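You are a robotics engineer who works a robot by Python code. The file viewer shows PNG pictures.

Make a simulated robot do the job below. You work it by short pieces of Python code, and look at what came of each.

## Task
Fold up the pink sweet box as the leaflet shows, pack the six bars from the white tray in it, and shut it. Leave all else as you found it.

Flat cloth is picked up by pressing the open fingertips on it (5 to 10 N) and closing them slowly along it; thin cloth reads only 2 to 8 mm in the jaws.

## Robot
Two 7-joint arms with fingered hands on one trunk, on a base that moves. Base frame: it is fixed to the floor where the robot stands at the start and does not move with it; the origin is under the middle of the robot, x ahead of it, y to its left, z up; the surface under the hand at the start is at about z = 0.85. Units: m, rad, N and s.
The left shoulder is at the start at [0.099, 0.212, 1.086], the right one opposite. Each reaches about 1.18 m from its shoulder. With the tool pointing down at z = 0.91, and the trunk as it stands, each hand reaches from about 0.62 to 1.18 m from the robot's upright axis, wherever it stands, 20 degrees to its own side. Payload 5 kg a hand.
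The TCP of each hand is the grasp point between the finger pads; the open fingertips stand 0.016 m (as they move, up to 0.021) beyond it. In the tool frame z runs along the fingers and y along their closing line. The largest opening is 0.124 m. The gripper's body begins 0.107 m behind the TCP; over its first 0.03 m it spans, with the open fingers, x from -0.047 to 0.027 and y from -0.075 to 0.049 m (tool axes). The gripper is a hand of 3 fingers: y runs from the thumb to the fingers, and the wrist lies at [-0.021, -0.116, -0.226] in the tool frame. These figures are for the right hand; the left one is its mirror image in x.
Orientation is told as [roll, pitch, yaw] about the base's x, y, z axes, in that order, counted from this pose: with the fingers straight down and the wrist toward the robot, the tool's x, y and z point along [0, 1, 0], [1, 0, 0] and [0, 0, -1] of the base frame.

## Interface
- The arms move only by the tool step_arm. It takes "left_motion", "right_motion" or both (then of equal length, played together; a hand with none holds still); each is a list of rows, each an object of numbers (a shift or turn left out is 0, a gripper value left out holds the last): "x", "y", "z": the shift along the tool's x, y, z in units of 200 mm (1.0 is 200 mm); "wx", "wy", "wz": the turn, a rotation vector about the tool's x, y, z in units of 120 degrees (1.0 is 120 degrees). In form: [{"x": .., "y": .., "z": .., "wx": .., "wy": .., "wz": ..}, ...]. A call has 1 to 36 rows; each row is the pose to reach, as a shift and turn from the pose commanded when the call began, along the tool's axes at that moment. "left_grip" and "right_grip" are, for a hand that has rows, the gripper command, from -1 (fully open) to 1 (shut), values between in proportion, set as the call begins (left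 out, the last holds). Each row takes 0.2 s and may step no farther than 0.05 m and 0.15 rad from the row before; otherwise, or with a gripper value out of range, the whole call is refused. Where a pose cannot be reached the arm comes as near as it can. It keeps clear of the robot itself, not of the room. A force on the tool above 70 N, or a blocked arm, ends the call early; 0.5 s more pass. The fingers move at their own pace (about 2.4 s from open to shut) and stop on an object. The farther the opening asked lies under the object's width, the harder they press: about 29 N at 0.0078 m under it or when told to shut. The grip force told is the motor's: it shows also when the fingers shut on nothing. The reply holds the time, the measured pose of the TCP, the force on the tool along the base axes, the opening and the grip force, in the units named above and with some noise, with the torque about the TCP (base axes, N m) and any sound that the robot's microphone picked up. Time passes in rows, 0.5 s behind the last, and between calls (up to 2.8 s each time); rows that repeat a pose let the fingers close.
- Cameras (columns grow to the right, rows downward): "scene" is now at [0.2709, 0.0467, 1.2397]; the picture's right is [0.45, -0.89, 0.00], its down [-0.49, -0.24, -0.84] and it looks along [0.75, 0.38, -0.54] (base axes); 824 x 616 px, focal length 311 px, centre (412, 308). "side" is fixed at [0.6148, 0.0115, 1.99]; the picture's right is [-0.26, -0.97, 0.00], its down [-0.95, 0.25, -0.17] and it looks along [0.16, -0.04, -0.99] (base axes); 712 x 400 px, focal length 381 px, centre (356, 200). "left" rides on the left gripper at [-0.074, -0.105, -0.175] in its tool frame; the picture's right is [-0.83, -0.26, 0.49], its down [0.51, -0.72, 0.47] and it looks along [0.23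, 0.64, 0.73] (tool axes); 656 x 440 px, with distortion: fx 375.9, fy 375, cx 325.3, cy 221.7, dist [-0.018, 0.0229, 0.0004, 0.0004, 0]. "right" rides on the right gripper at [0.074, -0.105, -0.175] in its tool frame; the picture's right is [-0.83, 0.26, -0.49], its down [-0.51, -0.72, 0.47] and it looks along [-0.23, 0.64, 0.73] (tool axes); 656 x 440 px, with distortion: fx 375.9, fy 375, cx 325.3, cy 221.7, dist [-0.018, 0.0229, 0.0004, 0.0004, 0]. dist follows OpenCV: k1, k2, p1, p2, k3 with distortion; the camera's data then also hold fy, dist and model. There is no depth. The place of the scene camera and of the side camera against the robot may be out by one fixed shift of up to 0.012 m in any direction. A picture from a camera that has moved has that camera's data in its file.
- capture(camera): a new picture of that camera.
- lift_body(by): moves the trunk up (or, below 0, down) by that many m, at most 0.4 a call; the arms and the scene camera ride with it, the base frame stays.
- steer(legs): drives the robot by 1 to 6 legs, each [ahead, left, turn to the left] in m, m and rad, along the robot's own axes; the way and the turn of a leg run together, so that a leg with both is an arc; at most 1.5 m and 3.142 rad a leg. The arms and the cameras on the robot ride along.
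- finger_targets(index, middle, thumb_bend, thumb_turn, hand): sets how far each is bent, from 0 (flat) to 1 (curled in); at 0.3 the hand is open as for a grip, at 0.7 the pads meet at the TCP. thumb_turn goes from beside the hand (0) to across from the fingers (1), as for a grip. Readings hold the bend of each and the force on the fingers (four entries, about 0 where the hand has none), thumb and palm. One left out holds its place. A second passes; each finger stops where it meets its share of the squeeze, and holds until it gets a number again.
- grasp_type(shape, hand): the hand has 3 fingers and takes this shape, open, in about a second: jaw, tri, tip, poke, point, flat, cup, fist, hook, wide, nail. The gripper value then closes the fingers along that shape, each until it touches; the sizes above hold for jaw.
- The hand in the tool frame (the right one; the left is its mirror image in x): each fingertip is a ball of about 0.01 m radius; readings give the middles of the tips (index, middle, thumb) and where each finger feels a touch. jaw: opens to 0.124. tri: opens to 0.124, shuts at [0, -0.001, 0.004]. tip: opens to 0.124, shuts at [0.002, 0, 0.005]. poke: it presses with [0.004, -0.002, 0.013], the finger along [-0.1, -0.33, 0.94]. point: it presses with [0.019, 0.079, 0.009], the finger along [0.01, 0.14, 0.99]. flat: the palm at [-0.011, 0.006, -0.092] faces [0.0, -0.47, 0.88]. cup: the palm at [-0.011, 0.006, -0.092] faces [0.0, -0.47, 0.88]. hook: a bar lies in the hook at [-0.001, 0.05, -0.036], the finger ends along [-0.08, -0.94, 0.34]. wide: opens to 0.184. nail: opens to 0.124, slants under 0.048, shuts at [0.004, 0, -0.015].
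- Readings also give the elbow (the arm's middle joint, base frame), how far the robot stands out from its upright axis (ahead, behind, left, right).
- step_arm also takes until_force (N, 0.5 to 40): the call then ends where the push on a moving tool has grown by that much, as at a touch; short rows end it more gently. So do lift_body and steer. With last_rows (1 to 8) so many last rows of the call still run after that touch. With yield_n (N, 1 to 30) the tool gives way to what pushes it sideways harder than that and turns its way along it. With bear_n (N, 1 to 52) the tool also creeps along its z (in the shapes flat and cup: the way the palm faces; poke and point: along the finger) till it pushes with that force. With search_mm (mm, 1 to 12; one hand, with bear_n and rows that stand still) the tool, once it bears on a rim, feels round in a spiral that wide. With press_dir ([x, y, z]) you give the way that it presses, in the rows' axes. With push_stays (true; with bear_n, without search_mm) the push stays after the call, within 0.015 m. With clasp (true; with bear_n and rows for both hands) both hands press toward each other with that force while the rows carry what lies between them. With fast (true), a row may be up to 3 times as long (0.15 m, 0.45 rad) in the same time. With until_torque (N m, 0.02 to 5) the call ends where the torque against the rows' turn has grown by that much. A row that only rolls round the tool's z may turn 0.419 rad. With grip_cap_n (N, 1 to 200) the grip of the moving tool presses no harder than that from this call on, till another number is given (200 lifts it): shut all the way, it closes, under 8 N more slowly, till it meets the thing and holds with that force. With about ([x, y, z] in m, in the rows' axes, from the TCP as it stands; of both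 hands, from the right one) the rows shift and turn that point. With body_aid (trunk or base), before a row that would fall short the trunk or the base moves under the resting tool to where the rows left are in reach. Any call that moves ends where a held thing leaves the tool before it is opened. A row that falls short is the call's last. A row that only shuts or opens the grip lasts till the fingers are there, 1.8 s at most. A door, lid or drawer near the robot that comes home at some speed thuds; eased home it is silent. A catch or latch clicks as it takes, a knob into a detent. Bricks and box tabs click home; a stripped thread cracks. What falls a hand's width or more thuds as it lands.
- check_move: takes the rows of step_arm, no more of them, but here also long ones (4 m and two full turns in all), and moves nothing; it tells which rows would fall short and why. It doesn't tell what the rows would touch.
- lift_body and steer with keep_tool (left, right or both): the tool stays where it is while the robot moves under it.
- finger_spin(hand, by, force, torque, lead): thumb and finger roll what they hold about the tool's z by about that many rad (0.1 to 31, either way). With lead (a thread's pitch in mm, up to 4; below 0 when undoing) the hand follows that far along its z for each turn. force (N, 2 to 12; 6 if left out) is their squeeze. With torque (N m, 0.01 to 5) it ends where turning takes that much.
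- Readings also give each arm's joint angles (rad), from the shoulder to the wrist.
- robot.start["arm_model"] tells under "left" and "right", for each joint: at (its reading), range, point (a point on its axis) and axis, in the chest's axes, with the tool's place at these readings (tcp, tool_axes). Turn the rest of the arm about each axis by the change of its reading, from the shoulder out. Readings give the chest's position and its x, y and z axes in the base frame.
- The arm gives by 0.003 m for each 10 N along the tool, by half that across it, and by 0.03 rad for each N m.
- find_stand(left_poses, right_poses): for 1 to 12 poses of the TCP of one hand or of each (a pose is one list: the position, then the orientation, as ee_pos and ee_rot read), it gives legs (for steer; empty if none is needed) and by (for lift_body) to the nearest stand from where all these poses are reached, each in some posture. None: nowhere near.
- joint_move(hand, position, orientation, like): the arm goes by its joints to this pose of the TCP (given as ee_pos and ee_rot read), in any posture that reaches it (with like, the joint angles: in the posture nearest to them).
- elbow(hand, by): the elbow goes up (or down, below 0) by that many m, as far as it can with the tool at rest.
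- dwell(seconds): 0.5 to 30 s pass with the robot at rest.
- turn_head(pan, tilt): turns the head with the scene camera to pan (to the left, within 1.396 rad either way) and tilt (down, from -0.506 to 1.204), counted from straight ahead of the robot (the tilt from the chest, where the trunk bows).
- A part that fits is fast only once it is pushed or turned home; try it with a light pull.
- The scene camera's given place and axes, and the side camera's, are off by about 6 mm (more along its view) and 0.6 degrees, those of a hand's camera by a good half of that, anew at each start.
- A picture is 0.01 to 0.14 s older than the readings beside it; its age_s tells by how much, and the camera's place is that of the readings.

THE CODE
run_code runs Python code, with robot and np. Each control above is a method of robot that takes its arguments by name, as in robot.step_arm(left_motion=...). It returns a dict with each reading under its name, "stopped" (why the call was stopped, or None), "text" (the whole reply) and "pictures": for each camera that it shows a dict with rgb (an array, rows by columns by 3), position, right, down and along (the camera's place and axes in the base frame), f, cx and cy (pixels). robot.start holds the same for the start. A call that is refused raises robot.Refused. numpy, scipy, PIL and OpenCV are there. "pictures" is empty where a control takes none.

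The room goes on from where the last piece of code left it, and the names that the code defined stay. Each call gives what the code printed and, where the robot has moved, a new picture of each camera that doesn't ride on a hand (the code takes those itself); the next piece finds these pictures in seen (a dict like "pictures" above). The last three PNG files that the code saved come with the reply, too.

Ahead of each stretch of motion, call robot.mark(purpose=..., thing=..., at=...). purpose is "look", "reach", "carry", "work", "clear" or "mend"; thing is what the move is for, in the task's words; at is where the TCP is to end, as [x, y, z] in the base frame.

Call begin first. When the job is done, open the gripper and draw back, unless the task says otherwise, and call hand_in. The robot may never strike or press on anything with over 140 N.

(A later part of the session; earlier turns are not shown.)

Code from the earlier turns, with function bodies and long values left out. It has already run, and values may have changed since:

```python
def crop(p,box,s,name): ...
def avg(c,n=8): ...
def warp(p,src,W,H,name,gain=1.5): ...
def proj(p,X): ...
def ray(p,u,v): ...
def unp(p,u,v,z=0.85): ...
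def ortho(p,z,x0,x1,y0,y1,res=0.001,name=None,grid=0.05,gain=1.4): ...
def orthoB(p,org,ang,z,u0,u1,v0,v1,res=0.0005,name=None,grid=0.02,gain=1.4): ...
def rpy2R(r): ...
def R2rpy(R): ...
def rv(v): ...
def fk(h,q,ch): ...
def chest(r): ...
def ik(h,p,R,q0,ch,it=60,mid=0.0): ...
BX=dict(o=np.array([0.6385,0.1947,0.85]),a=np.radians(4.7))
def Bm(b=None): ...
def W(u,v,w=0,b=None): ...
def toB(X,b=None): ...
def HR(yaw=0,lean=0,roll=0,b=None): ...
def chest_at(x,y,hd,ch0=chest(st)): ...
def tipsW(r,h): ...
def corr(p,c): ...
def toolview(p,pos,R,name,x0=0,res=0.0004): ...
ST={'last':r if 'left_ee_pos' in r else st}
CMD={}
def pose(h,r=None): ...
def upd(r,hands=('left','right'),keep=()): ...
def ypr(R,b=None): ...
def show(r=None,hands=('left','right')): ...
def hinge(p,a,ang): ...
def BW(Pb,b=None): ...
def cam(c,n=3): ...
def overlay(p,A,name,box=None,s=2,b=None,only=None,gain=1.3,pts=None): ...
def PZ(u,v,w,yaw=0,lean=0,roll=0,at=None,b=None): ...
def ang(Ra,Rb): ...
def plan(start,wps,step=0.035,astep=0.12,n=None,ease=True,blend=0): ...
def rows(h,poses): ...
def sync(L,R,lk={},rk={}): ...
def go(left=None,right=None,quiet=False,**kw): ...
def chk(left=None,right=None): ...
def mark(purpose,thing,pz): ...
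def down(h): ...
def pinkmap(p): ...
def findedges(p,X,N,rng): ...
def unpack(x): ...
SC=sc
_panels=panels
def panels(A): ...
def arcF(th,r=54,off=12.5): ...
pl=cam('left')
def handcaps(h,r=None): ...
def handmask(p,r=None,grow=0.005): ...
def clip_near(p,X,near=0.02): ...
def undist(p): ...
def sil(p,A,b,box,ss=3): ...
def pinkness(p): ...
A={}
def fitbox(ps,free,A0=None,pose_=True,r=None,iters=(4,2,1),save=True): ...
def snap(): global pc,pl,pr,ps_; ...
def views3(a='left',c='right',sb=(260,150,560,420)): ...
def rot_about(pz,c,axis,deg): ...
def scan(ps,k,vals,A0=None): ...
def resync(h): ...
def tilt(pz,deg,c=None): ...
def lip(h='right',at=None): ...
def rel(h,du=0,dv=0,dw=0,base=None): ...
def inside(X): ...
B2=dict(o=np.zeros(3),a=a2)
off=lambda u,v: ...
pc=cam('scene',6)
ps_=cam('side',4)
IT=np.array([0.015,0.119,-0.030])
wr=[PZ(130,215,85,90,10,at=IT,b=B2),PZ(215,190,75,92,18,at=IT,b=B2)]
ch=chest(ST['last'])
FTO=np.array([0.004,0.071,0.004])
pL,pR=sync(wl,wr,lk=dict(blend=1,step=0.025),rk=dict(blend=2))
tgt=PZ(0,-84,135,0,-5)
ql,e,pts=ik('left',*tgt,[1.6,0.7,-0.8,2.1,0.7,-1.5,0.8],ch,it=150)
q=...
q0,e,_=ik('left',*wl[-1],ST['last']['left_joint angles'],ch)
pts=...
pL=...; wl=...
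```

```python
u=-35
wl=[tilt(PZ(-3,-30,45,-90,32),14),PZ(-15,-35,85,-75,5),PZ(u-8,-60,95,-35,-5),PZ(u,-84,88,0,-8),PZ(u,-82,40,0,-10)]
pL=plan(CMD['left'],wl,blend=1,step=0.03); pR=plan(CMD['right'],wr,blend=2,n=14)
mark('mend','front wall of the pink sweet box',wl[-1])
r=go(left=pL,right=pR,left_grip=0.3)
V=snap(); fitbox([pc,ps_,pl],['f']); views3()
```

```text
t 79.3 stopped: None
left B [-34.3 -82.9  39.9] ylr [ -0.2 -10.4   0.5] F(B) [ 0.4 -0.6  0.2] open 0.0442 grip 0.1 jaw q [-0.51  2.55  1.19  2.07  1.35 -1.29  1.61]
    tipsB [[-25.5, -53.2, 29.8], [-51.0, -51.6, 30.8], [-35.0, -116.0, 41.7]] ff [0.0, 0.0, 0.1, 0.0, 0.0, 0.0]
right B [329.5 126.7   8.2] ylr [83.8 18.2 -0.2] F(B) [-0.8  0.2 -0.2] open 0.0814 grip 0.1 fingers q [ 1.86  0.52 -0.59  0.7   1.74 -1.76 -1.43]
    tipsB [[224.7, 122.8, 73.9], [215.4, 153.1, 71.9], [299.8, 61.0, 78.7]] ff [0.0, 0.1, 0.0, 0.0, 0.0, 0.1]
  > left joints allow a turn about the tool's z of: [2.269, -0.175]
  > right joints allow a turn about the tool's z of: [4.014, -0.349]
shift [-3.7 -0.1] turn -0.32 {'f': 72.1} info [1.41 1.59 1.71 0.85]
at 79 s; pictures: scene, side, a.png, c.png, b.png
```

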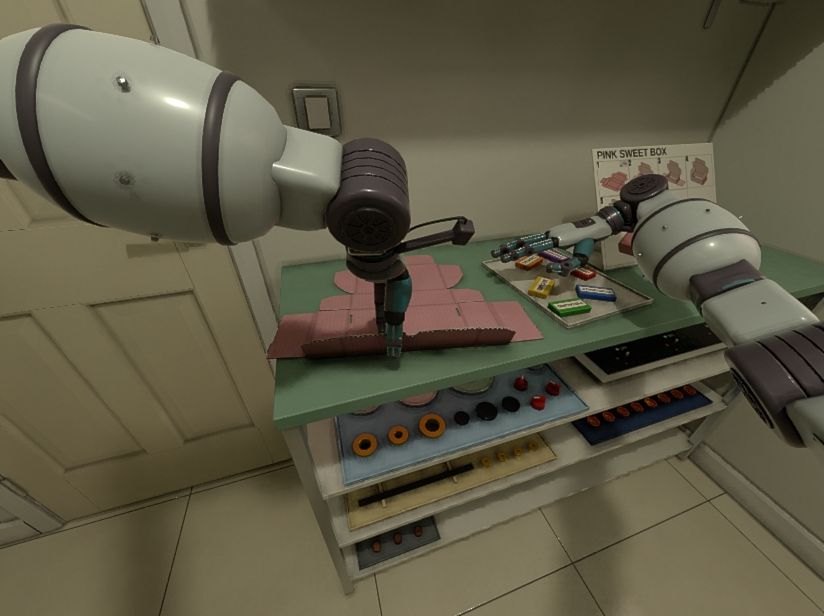

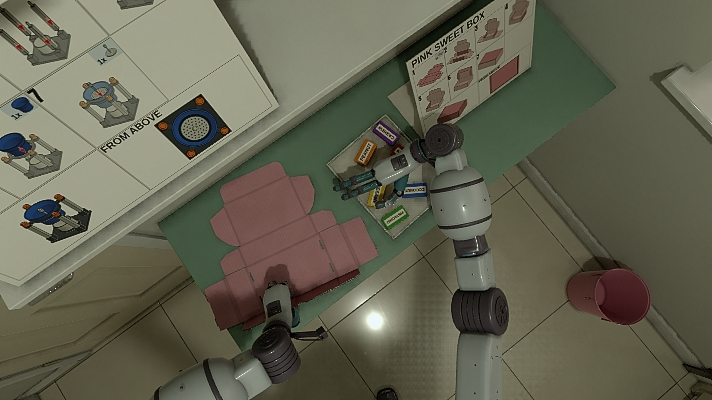

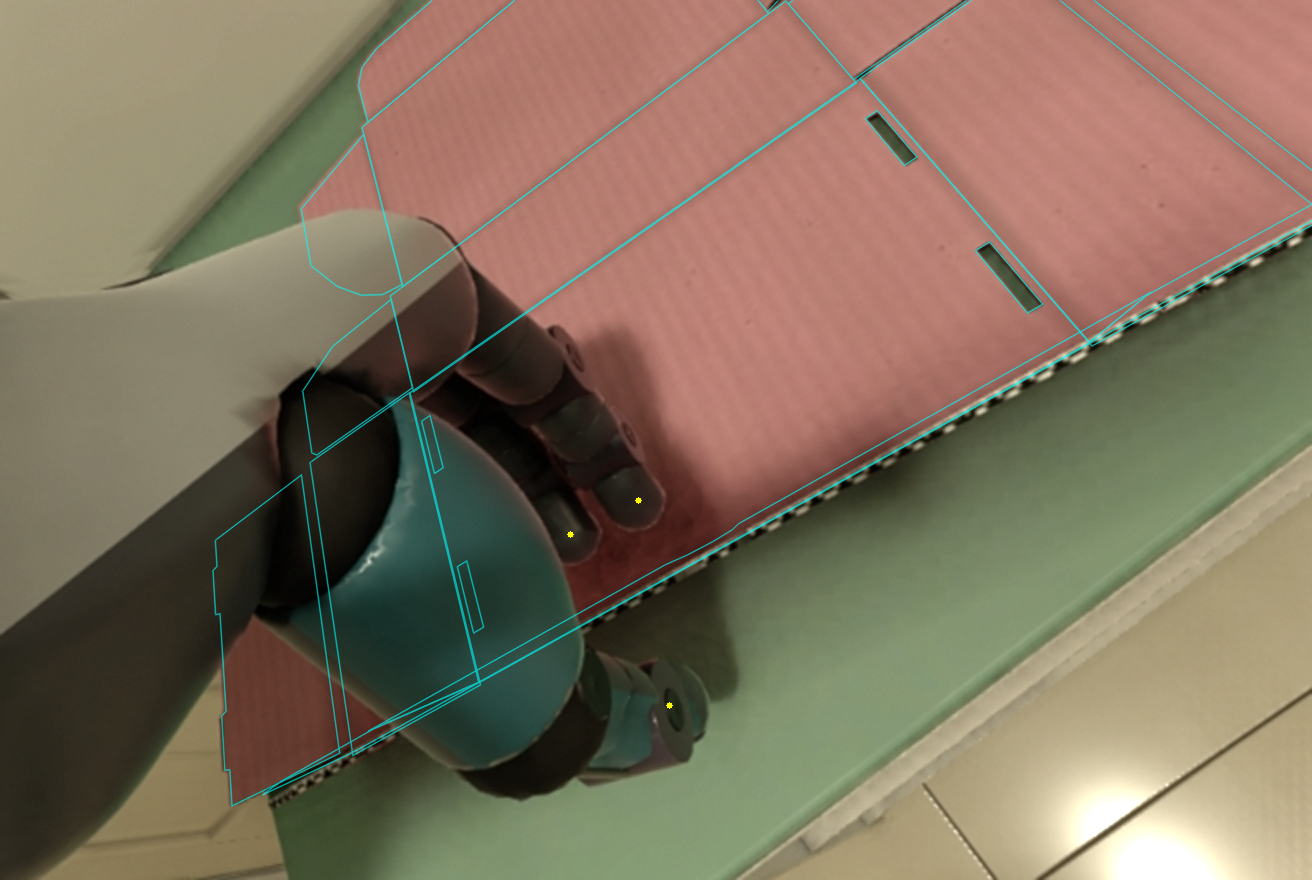

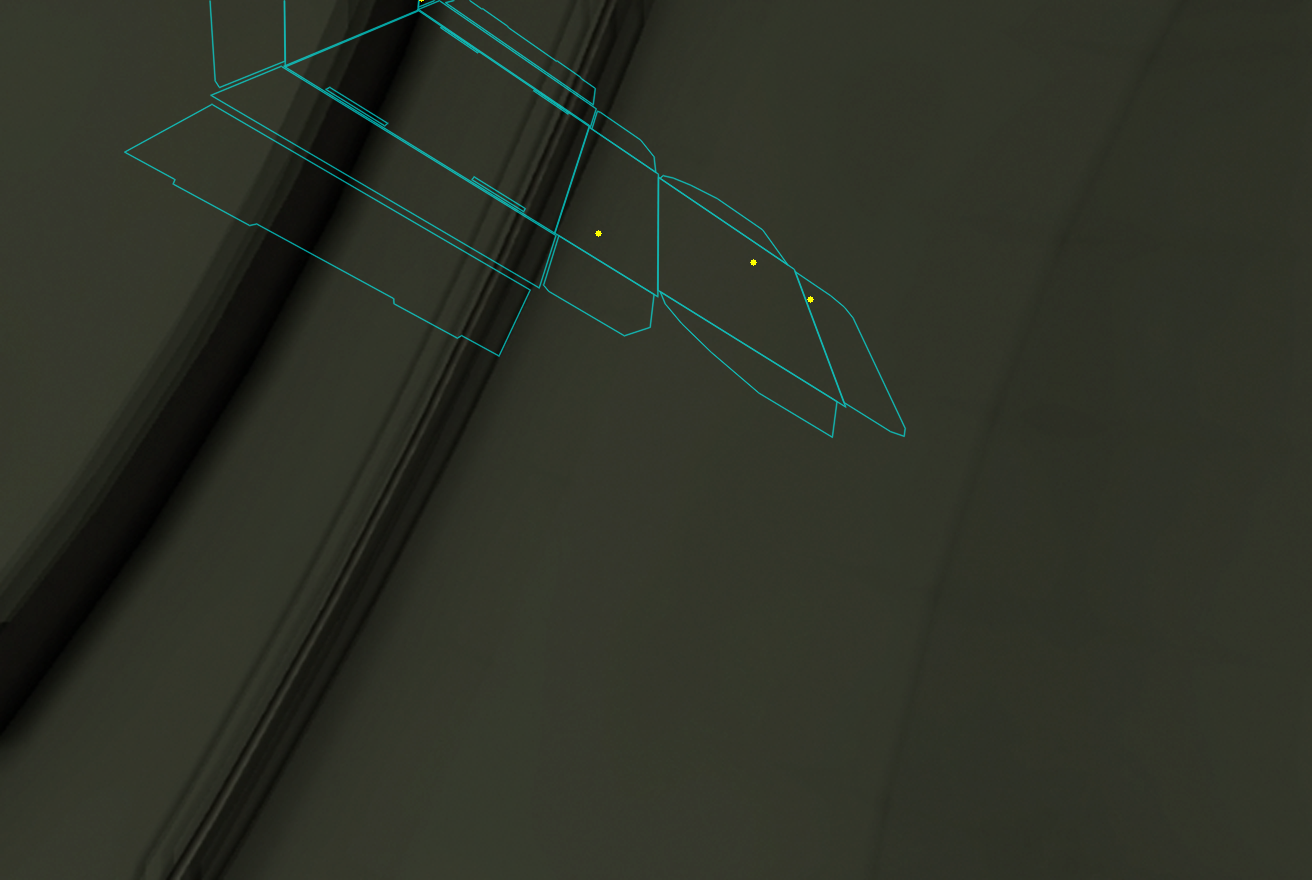

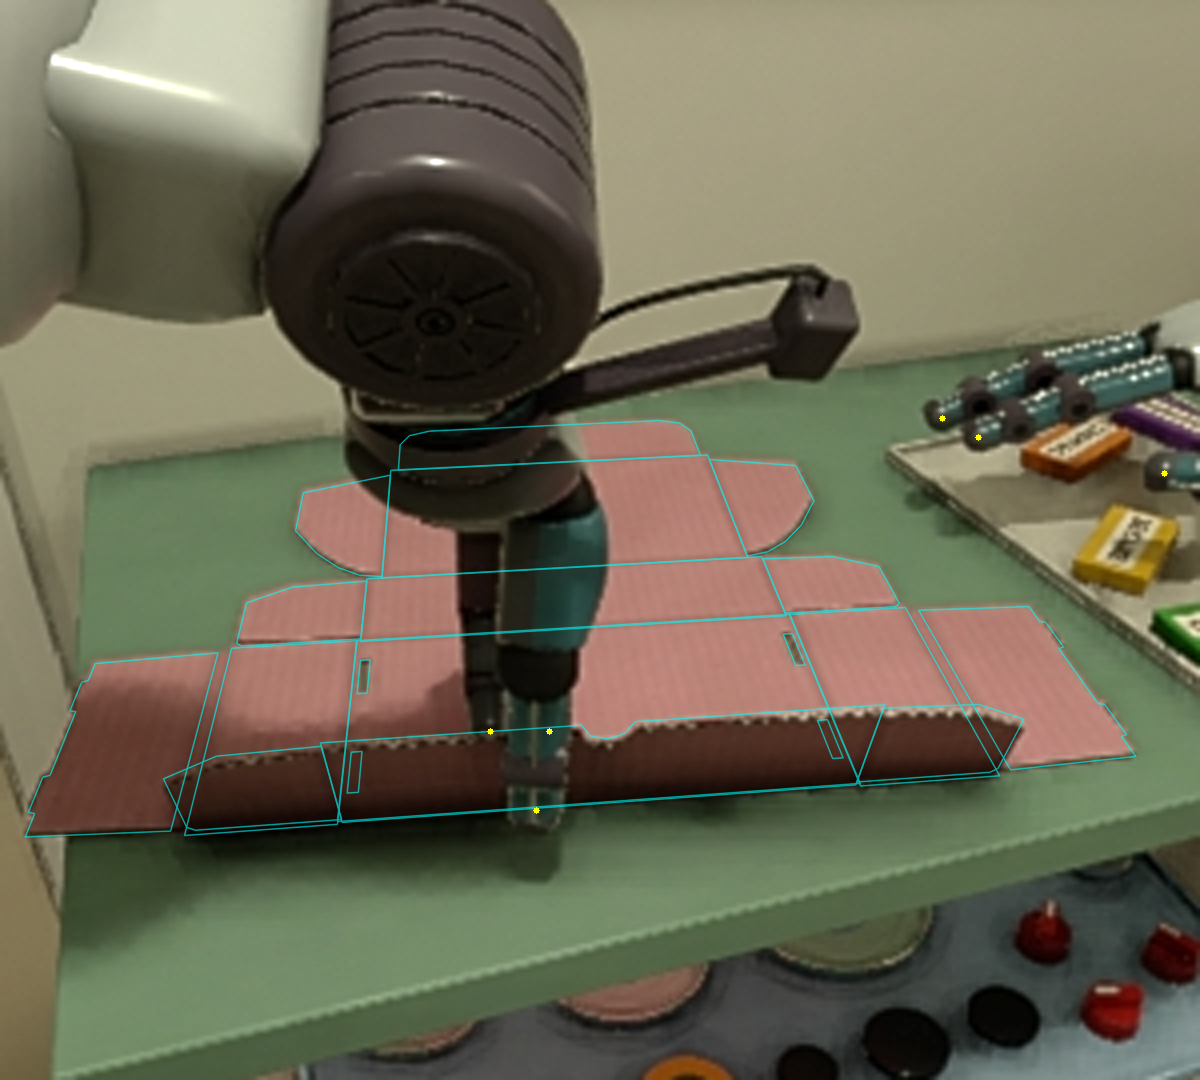

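```python
mark('reach','front wall of the pink sweet box',CMD['left'])
r=go(left=[CMD['left']]*3,left_grip=1.0,grip_cap_n=14)
g=toB(CMD['left'][0]); gy=ypr(CMD['left'][1]); print(g,gy)
up=PZ(g[0],-54,154,gy[0],3,b=B2); mid=PZ(g[0]-4,-84,75,gy[0]-2,-7)
pL=plan(CMD['left'],[mid,up],step=0.016,blend=2); chk(left=pL)
mark('carry','pink sweet box',up)
r=go(left=pL)
V=snap(); overlay(pc,None,'b.png',box=(260,150,560,420),s=4); overlay(pl,None,'a.png')
```

```text
t 81.6 stopped: None
left B [-30.8 -81.3  41.1] ylr [  0.3 -10.1   0.5] F(B) [0.8 0.5 1.5] open 0.0019 grip 13.5 jaw q [-0.5   2.55  1.19  2.07  1.35 -1.3   1.61]
    tipsB [[-21.9, -74.6, 35.5], [-46.4, -73.0, 35.7], [-30.4, -93.2, 40.5]] ff [9.9, 2.1, 0.0, 0.0, 10.7, 0.0]
  > left_touch: [[-0.0086, 0.0008, 0.0066], [0.0153, 0.0015, 0.0068], [-0.0009, -0.0047, -0.0025]]
  > left joints allow a turn about the tool's z of: [2.269, -0.175]
[-30.877 -82.087  40.   ] [  0.324 -10.     -0.   ]
10 rows: every row is in reach
left fingertips at the last pose, as now bent (base frame): [[0.557, 0.226, 1.004], [0.557, 0.25, 1.005], [0.537, 0.234, 1.005]]
t 84.1 stopped: None
left B [-50.3 -83.4 154.7] ylr [-8.1  2.2  0.6] F(B) [-0.1  0.5 -1.4] open 0.0007 grip 14.0 jaw q [-0.35  2.44  1.26  2.17  1.29 -1.3   1.49]
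    tipsB [[-41.0, -77.4, 150.9], [-64.5, -73.4, 150.8], [-51.7, -93.6, 151.4]] ff [9.7, 1.8, 0.0, 0.0, 11.3, 0.0]
  > left_touch: [[-0.0099, 0.0012, 0.0046], [0.0151, 0.0001, 0.0028], [-0.0003, -0.0024, 0.0025]]
  > left joints allow a turn about the tool's z of: [2.443, -0.524]
at 84 s; pictures: scene, side, b.png, a.png
```

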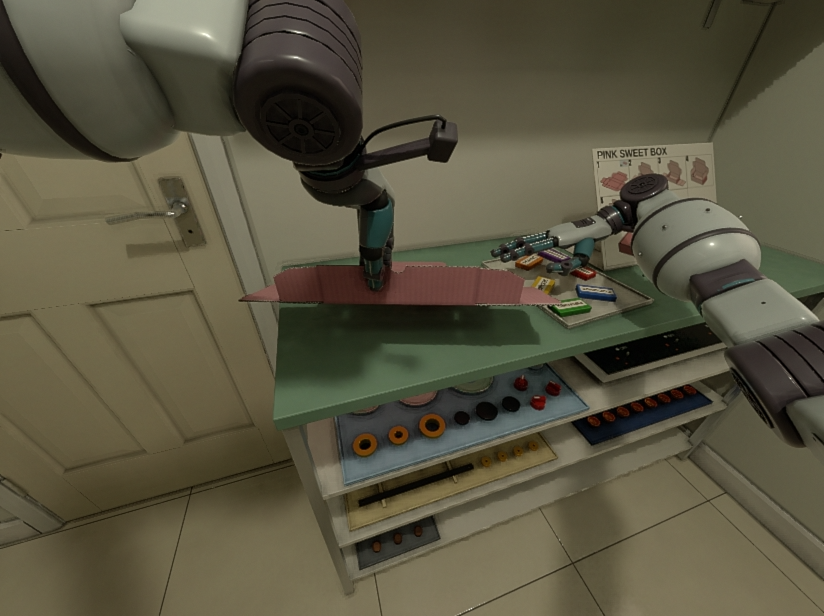

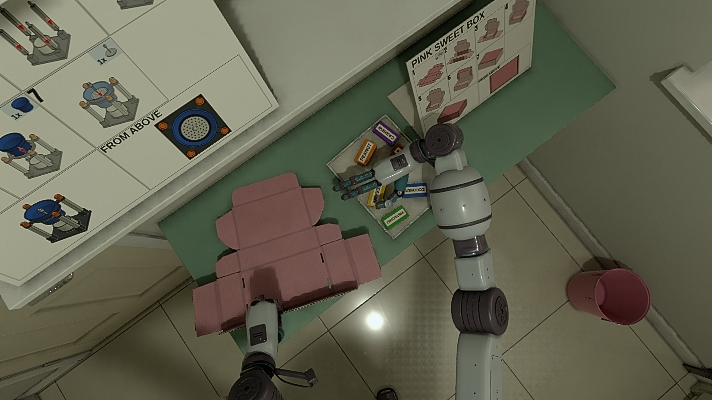

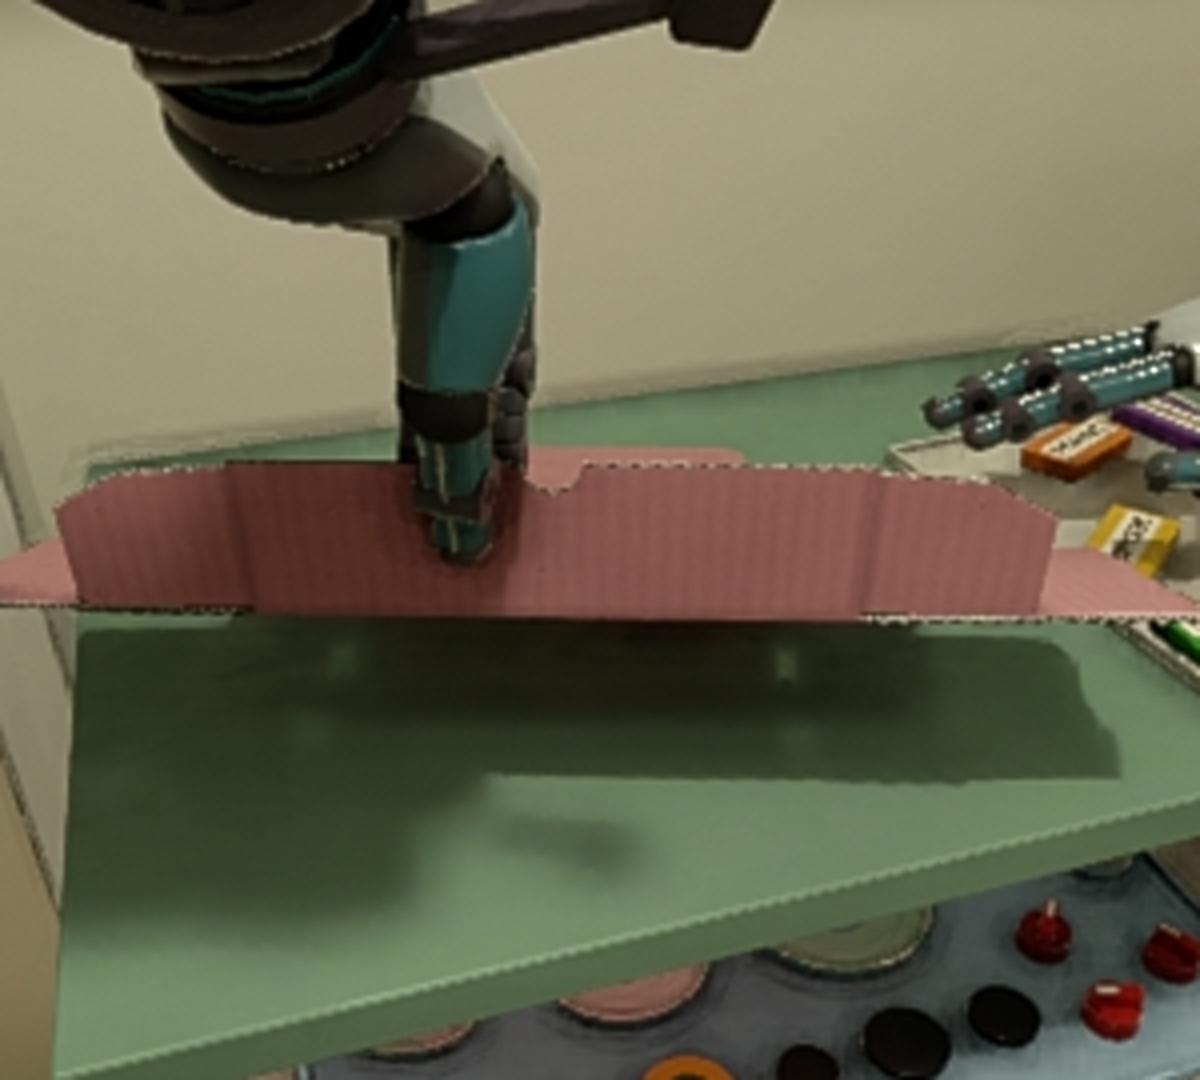

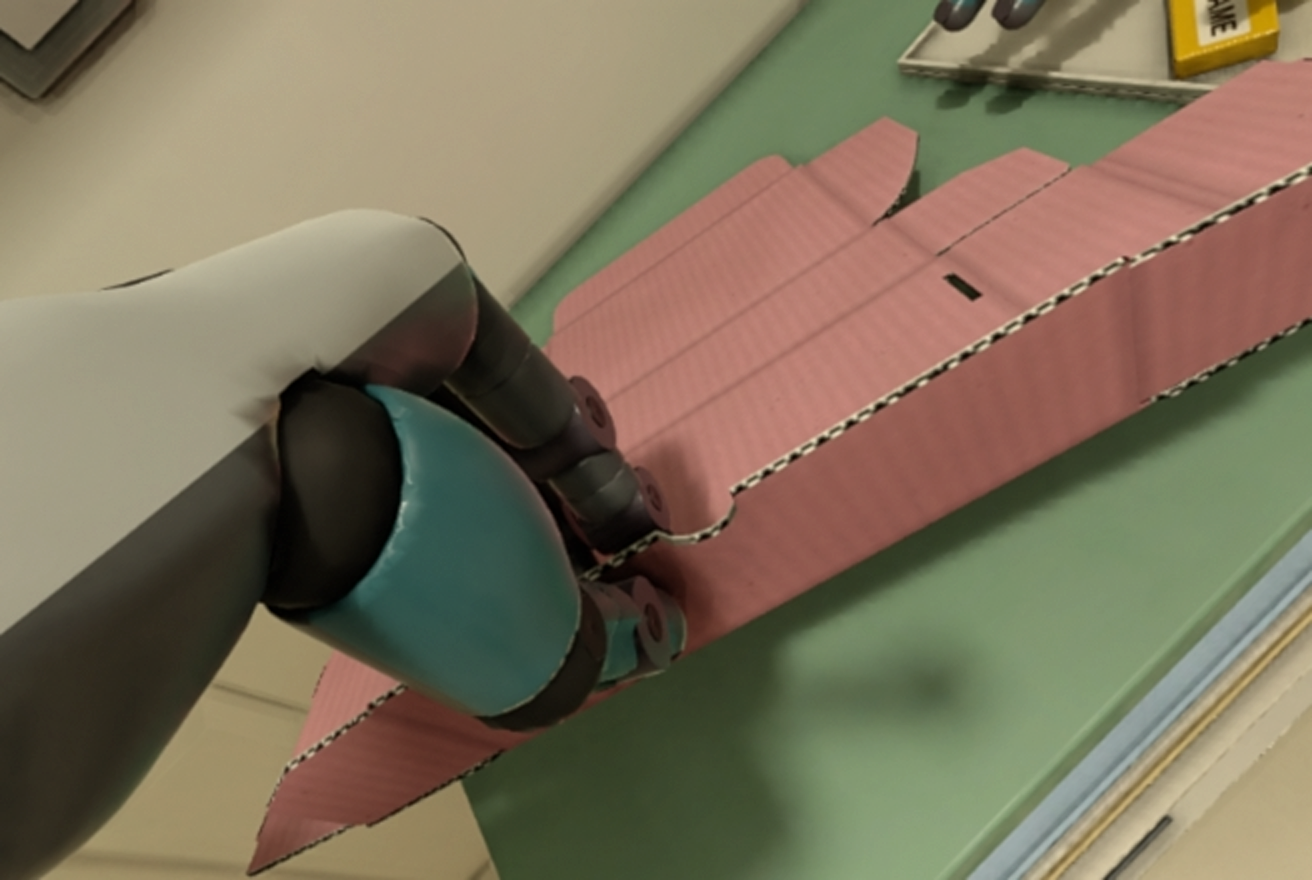

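```python
def panels(A):
    out={k:v*SC for k,v in _panels(A).items()}
    if any(A.get(k,0) for k in('pitch','lift','bank')):
        Q=rv([np.radians(A.get('pitch',0)),0,0])@rv([0,-np.radians(A.get('bank',0)),0]); c=np.array([0,-69.1,0])
        out={k:(v-c)@Q.T+c+[0,0,A.get('lift',0)] for k,v in out.items()}
    return out
BX1=dict(BX); BX.update(o=W(0,16,0,B2),a=B2['a'])
fitbox([pc,ps_,pl],['f','pitch','lift','b','lid'],{'f':73,'pitch':-18,'lift':114,'b':2,'lid':2}); views3(c='side')
pn=panels(A); print(toB(BX['o'],B2),np.degrees(BX['a']))
for k in('b','ebR','dR','sR','iR','tuck'): print(k,toB(BW(pn[k]),B2).round().astype(int).tolist())
```

```text
shift [-0.5 -0.7] turn 0.35 {'f': 100.0, 'pitch': -17.4, 'lift': 110.6, 'b': 0.9, 'lid': 1.0} info [2.07 4.08 3.18 0.3  7.63 2.85 4.59 3.36]
[-0.491 15.308  0.   ] 2.8478578091739957
b [[-114, 78, 70], [112, 79, 70], [112, 139, 52], [-114, 138, 52]]
ebR [[112, 81, 69], [174, 82, 69], [177, 85, 69], [176, 122, 58], [153, 135, 54], [112, 137, 53]]
dR [[104, 141, 52], [116, 144, 51], [129, 153, 49], [143, 170, 44], [157, 198, 36], [157, 245, 23], [103, 263, 18]]
sR [[115, -54, 112], [179, -53, 112], [179, 80, 70], [114, 80, 70]]
iR [[186, -50, 111], [246, -47, 110], [246, -33, 105], [249, -32, 105], [249, -9, 98], [246, -9, 98], [246, 36, 84], [249, 37, 83], [249, 60, 76], [246, 61, 76], [246, 75, 72], [185, 77, 71]]
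tuck [[-102, 268, 16], [98, 269, 16], [98, 306, 6], [92, 319, 3], [78, 325, 1], [-83, 324, 1], [-96, 318, 3], [-102, 305, 6]]
at 84 s; pictures: a.png, c.png, b.png
```

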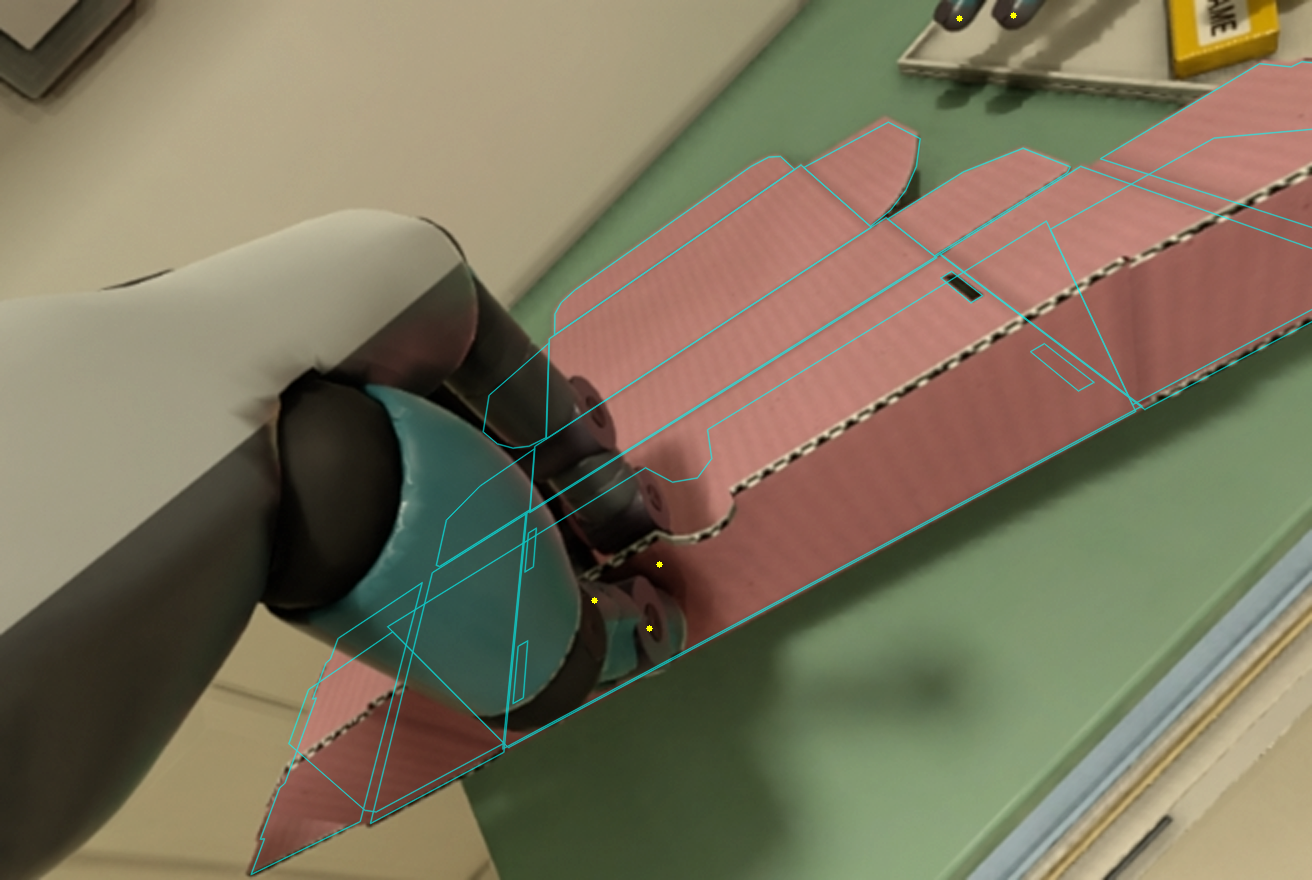

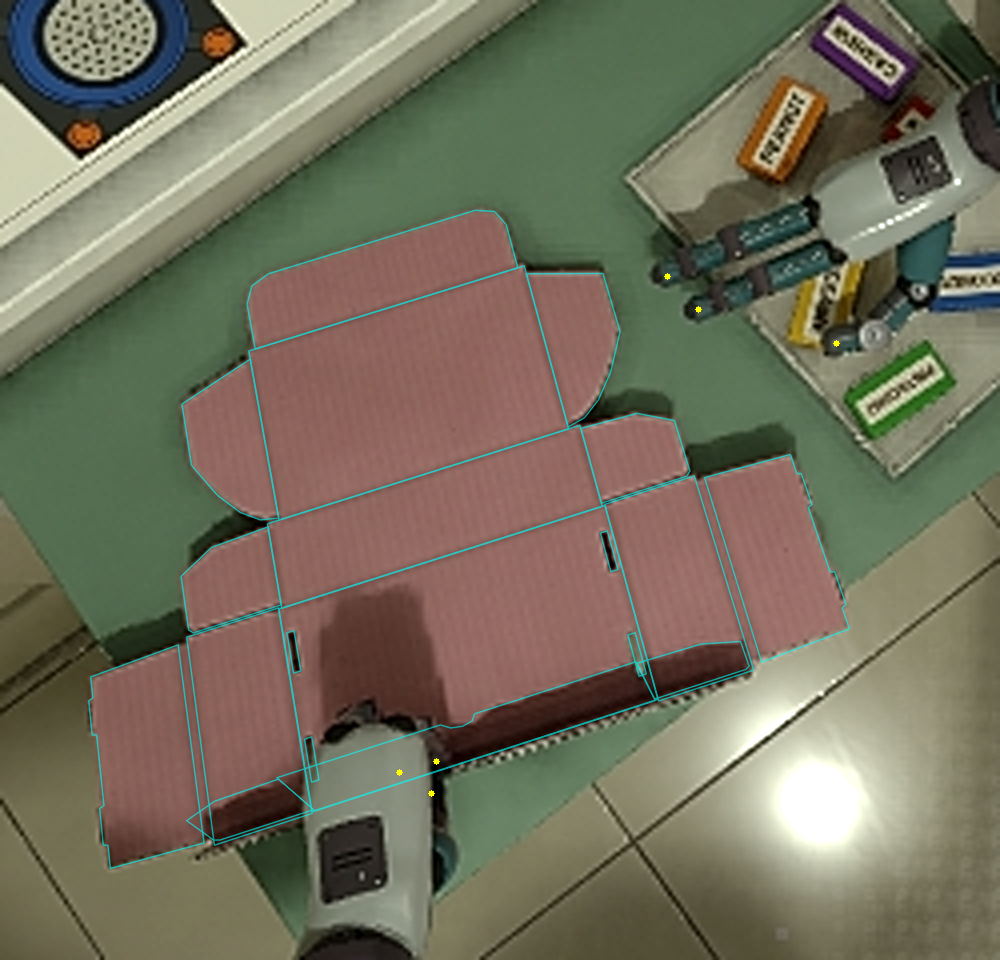

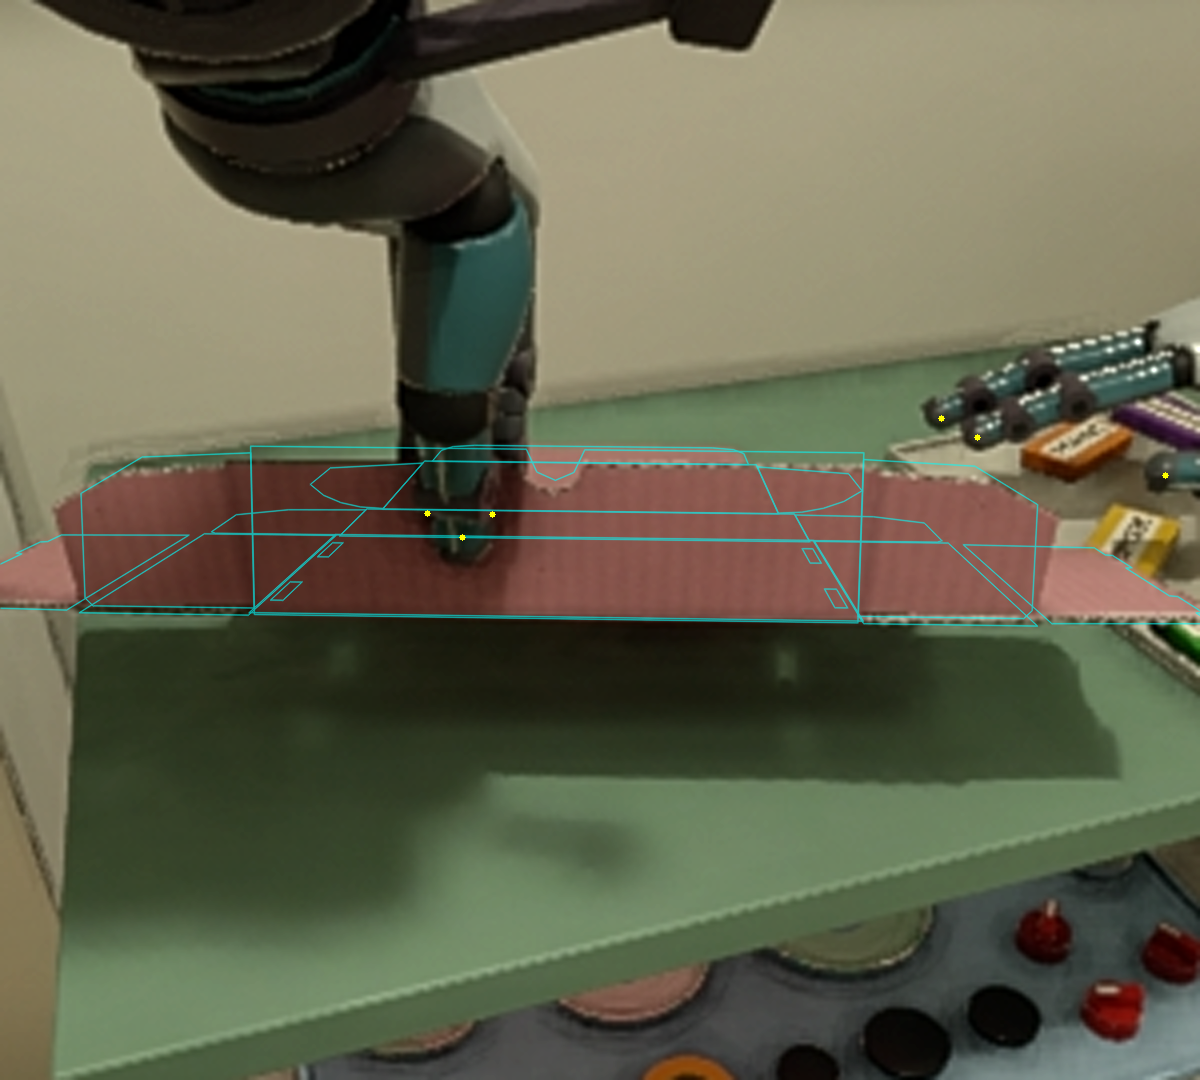

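```python
A.update(f=72)
wr=[PZ(200,150,26,94,18,at=IT,b=B2),PZ(165,142,13,95,18,at=IT,b=B2),PZ(106,141,10.5,95,18,at=IT,b=B2)]
pR=plan(CMD['right'],wr,step=0.018,blend=1); chk(right=pR)
mark('reach','back wall of the pink sweet box',wr[-1])
r=go(right=pR)
dn=PZ(g[0],-85,39,gy[0],-10,b=B2)
pL=plan(CMD['left'],[PZ(g[0],-68,110,gy[0],-2,b=B2),PZ(g[0],-80,70,gy[0],-7,b=B2),dn],step=0.016,blend=1); chk(left=pL)
mark('carry','pink sweet box',dn)
r=go(left=pL); BX.update(B2); show()
V=snap(); fitbox([pc,ps_,pl],['pitch','lift','bank','b','lid'],{'f':74,'pitch':8,'lift':2,'b':2,'lid':0,'dR':5}); views3(c='side')
```

```text
11 rows: every row is in reach
right fingertips at the last pose, as now bent (base frame): [[0.747, 0.106, 0.864], [0.776, 0.123, 0.862], [0.704, 0.019, 0.868]]
t 87.2 stopped: None
right B [208.7 149.4 -56.2] ylr [94.6 18.2 -0.1] F(B) [ 0.1 -0.3  0.4] open 0.0818 grip 0.5 fingers q [ 1.65  0.5  -0.58  1.02  1.73 -1.62 -1.3 ]
    tipsB [[106.5, 126.1, 9.5], [91.6, 154.1, 7.5], [192.5, 79.1, 14.3]] ff [0.0, 0.2, 0.0, 0.1, 0.1, 0.0]
  > left_touch: [[-0.0079, -0.0005, 0.0047], [0.0154, 0.001, 0.0036], [-0.0002, -0.0021, 0.0028]]
  > right joints allow a turn about the tool's z of: [4.189, -1.571]
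10 rows: every row is in reach
left fingertips at the last pose, as now bent (base frame): [[0.522, 0.226, 0.888], [0.522, 0.25, 0.889], [0.506, 0.232, 0.893]]
t 89.7 stopped: None
left B [-31.1 -99.4  41.8] ylr [ -0.1 -10.3   0.3] F(B) [ 0.2 -1.7  3. ] open 0.0006 grip 13.9 jaw q [-0.5   2.46  1.19  2.18  1.33 -1.25  1.5 ]
    tipsB [[-22.9, -94.2, 36.1], [-47.6, -91.6, 36.4], [-29.6, -111.8, 40.6]] ff [11.6, 0.4, 0.0, 0.0, 11.8, 0.1]
  > left_touch: [[-0.0082, -0.0006, 0.0067], [0.0148, -0.0012, 0.0074], [-0.0009, -0.0056, -0.0003]]
  > right_touch: [-, [-0.0136, 0.0889, -0.0824], -]
  > left joints allow a turn about the tool's z of: [2.443, -0.524]
t 89.7 stopped: None
left B [-31.  -84.2  41.8] ylr [  0.3 -10.3   0.3] F(B) [ 0.2 -1.7  3. ] open 0.0006 grip 13.9 jaw q [-0.5   2.46  1.19  2.18  1.33 -1.25  1.5 ]
    tipsB [[-22.8, -79.0, 36.1], [-47.5, -76.5, 36.4], [-29.4, -96.6, 40.6]] ff [11.6, 0.4, 0.0, 0.0, 11.8, 0.1]
right B [208.9 165.7 -56.6] ylr [95.  18.1 -0.1] F(B) [-0.4 -0.2 -0.7] open 0.0818 grip 0.6 fingers q [ 1.65  0.5  -0.58  1.03  1.73 -1.62 -1.29]
    tipsB [[106.7, 141.8, 8.9], [86.3, 173.4, 23.3], [193.0, 95.3, 13.8]] ff [0.0, 0.8, 0.1, 0.0, 0.0, 0.0]
  > left_touch: [[-0.0082, -0.0006, 0.0067], [0.0148, -0.0012, 0.0074], [-0.0009, -0.0056, -0.0003]]
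  > right_touch: [-, [-0.0136, 0.0889, -0.0824], -]
  > left joints allow a turn about the tool's z of: [2.443, -0.524]
shift [-5.2 -6.5] turn 2.14 {'pitch': 2.5, 'lift': -18.8, 'bank': -5.2, 'b': 21.0, 'lid': -5.4} info [1.53 2.88 2.34 4.23 1.4  2.42 2.49 1.85]
at 90 s; pictures: scene, side, a.png, c.png, b.png
```

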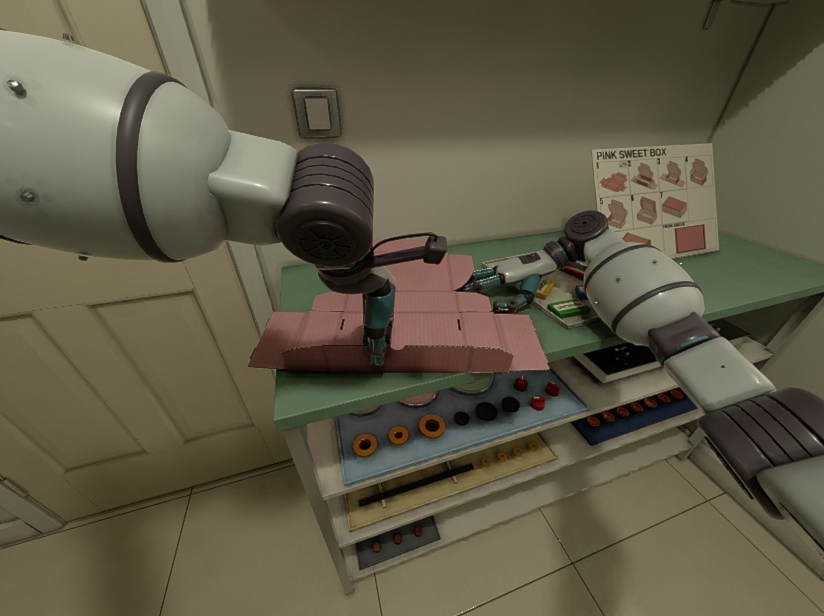

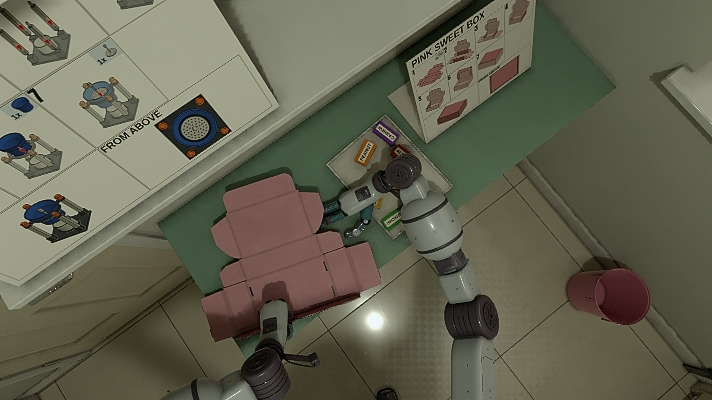

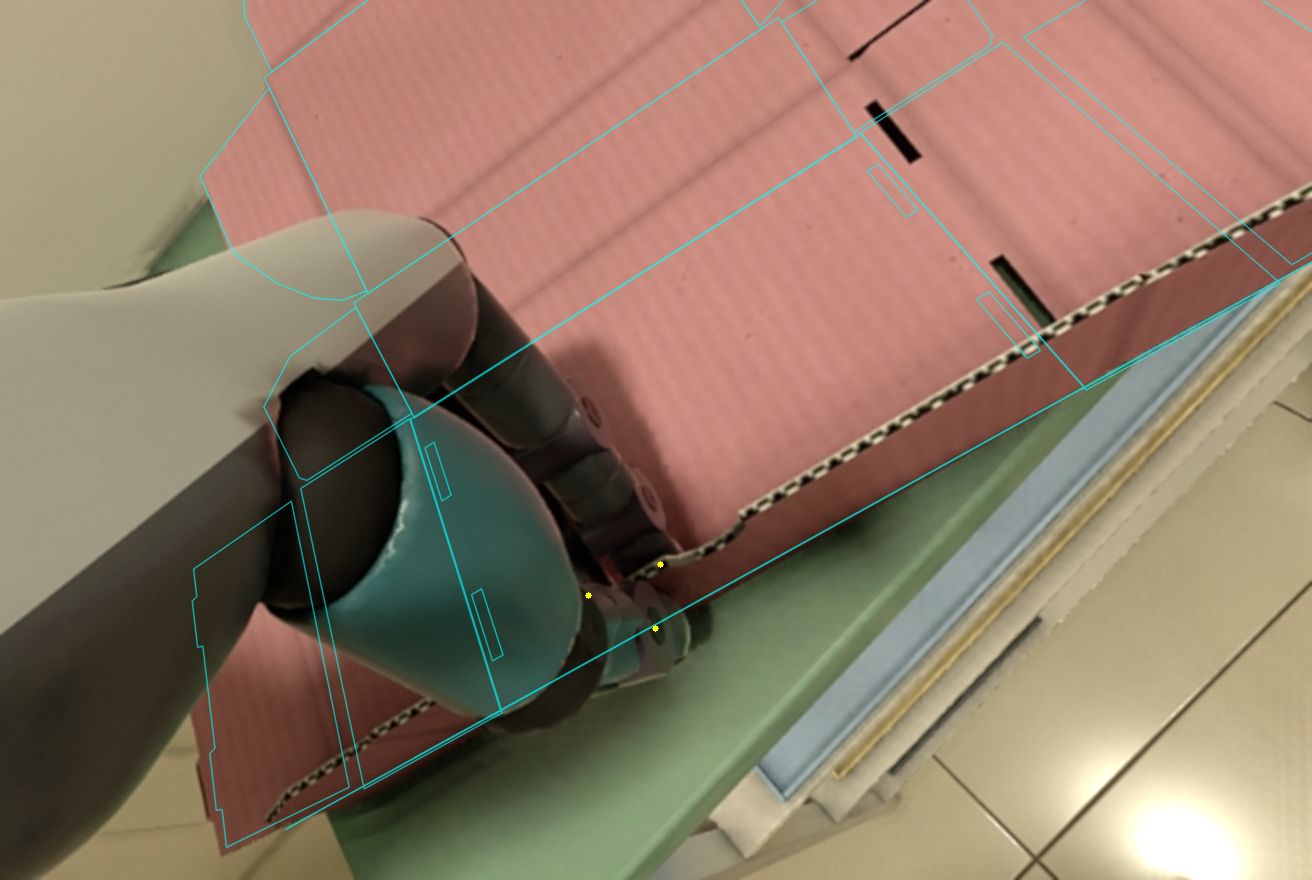

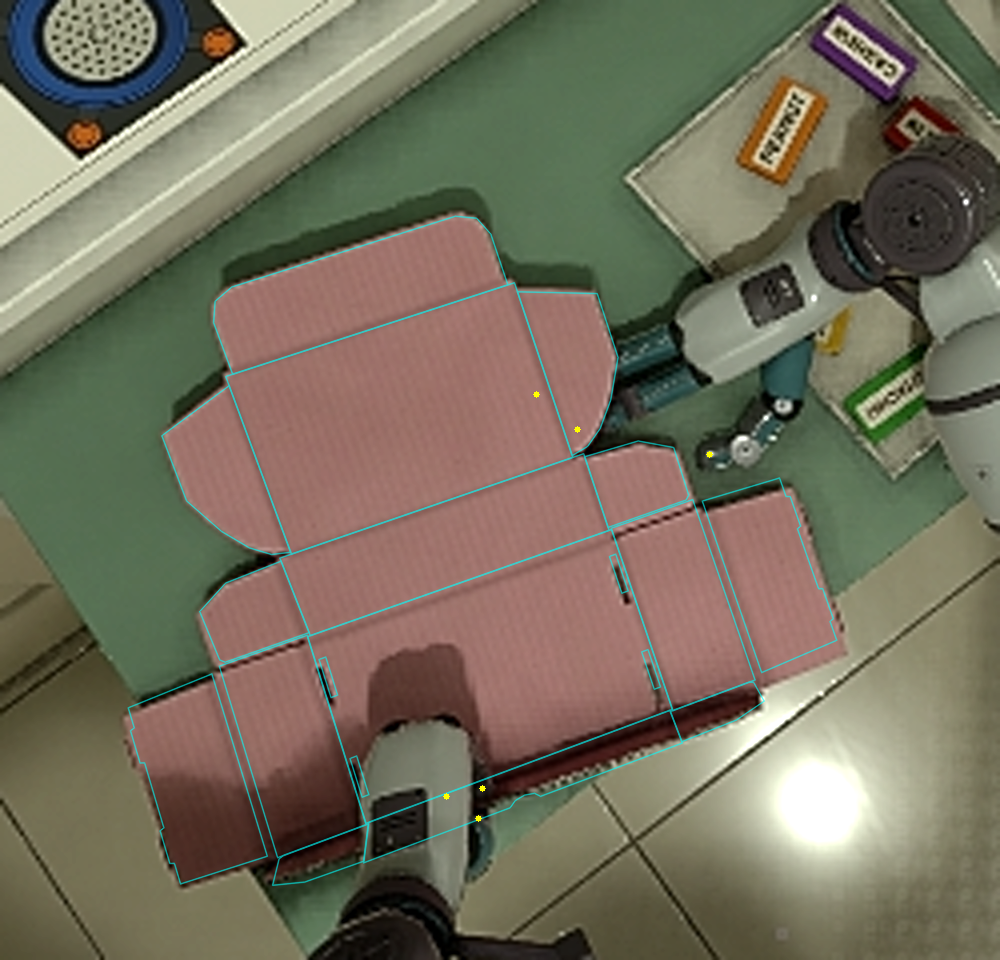

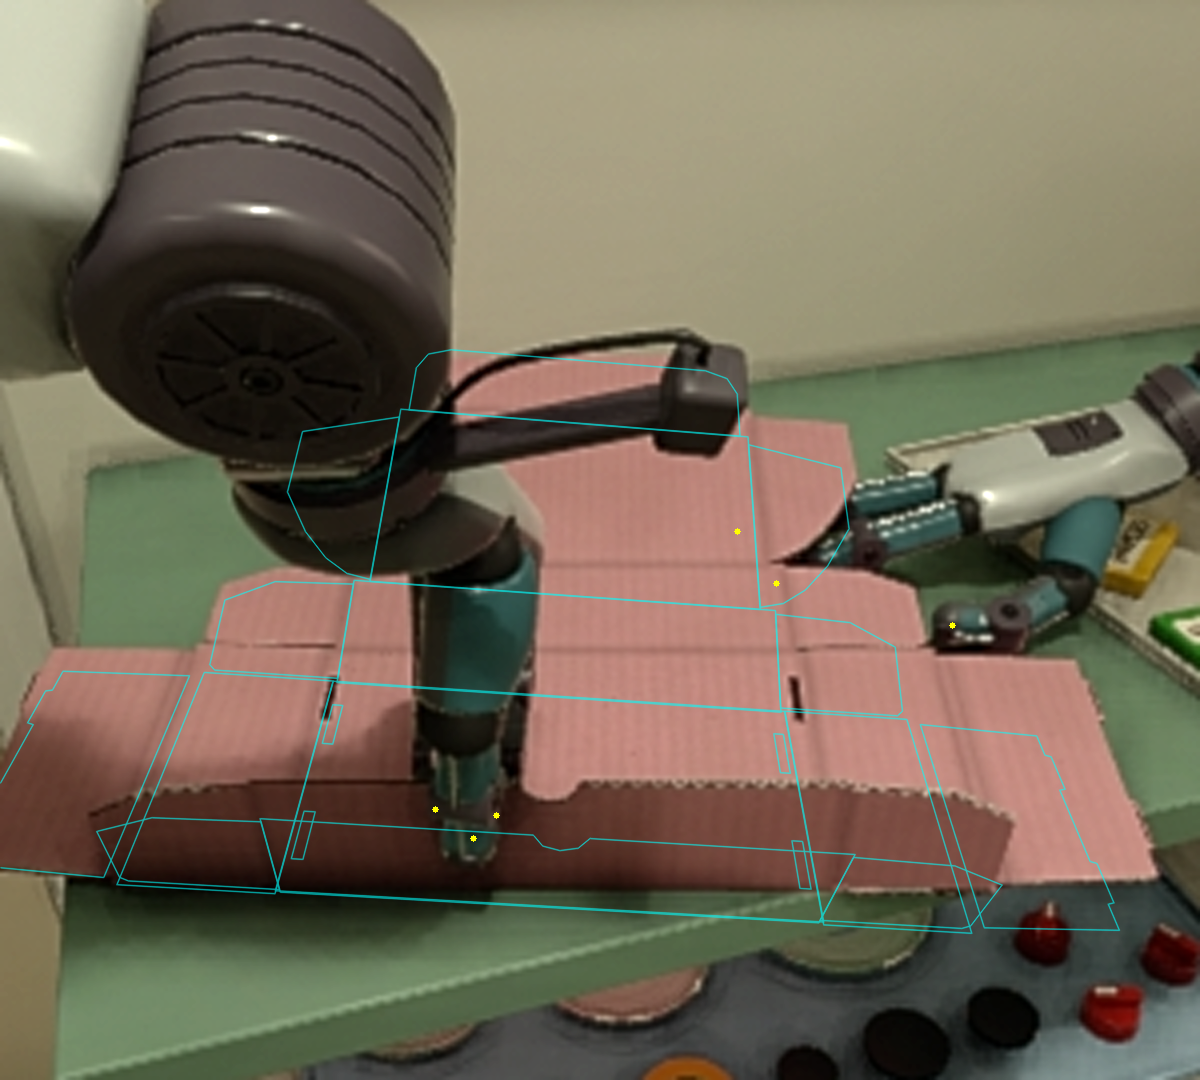

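```python
BX.update(B2); print(ST['last']['right_fingertips'],ST['last']['right_bend'])
fitbox([pc,ps_],['pitch','bank'],{'f':80,'pitch':9,'lift':0,'b':1,'lid':0,'dR':3}); views3(c='side'); print(toB(BX['o'],B2),np.degrees(BX['a']))
```

```text
[[0.015, 0.1191, -0.03], [-0.0183, 0.1403, -0.0382], [0.0688, 0.0427, -0.0602]] [0.0, 0.0, 0.95, 0.17]
shift [-4.8 -7.4] turn 2.33 {'pitch': 4.2, 'bank': -1.5} info [1.37 1.49 1.56 1.8  1.3 ]
[-4.774 -7.448  0.   ] 4.832095296543651
at 90 s; pictures: a.png, c.png, b.png
```

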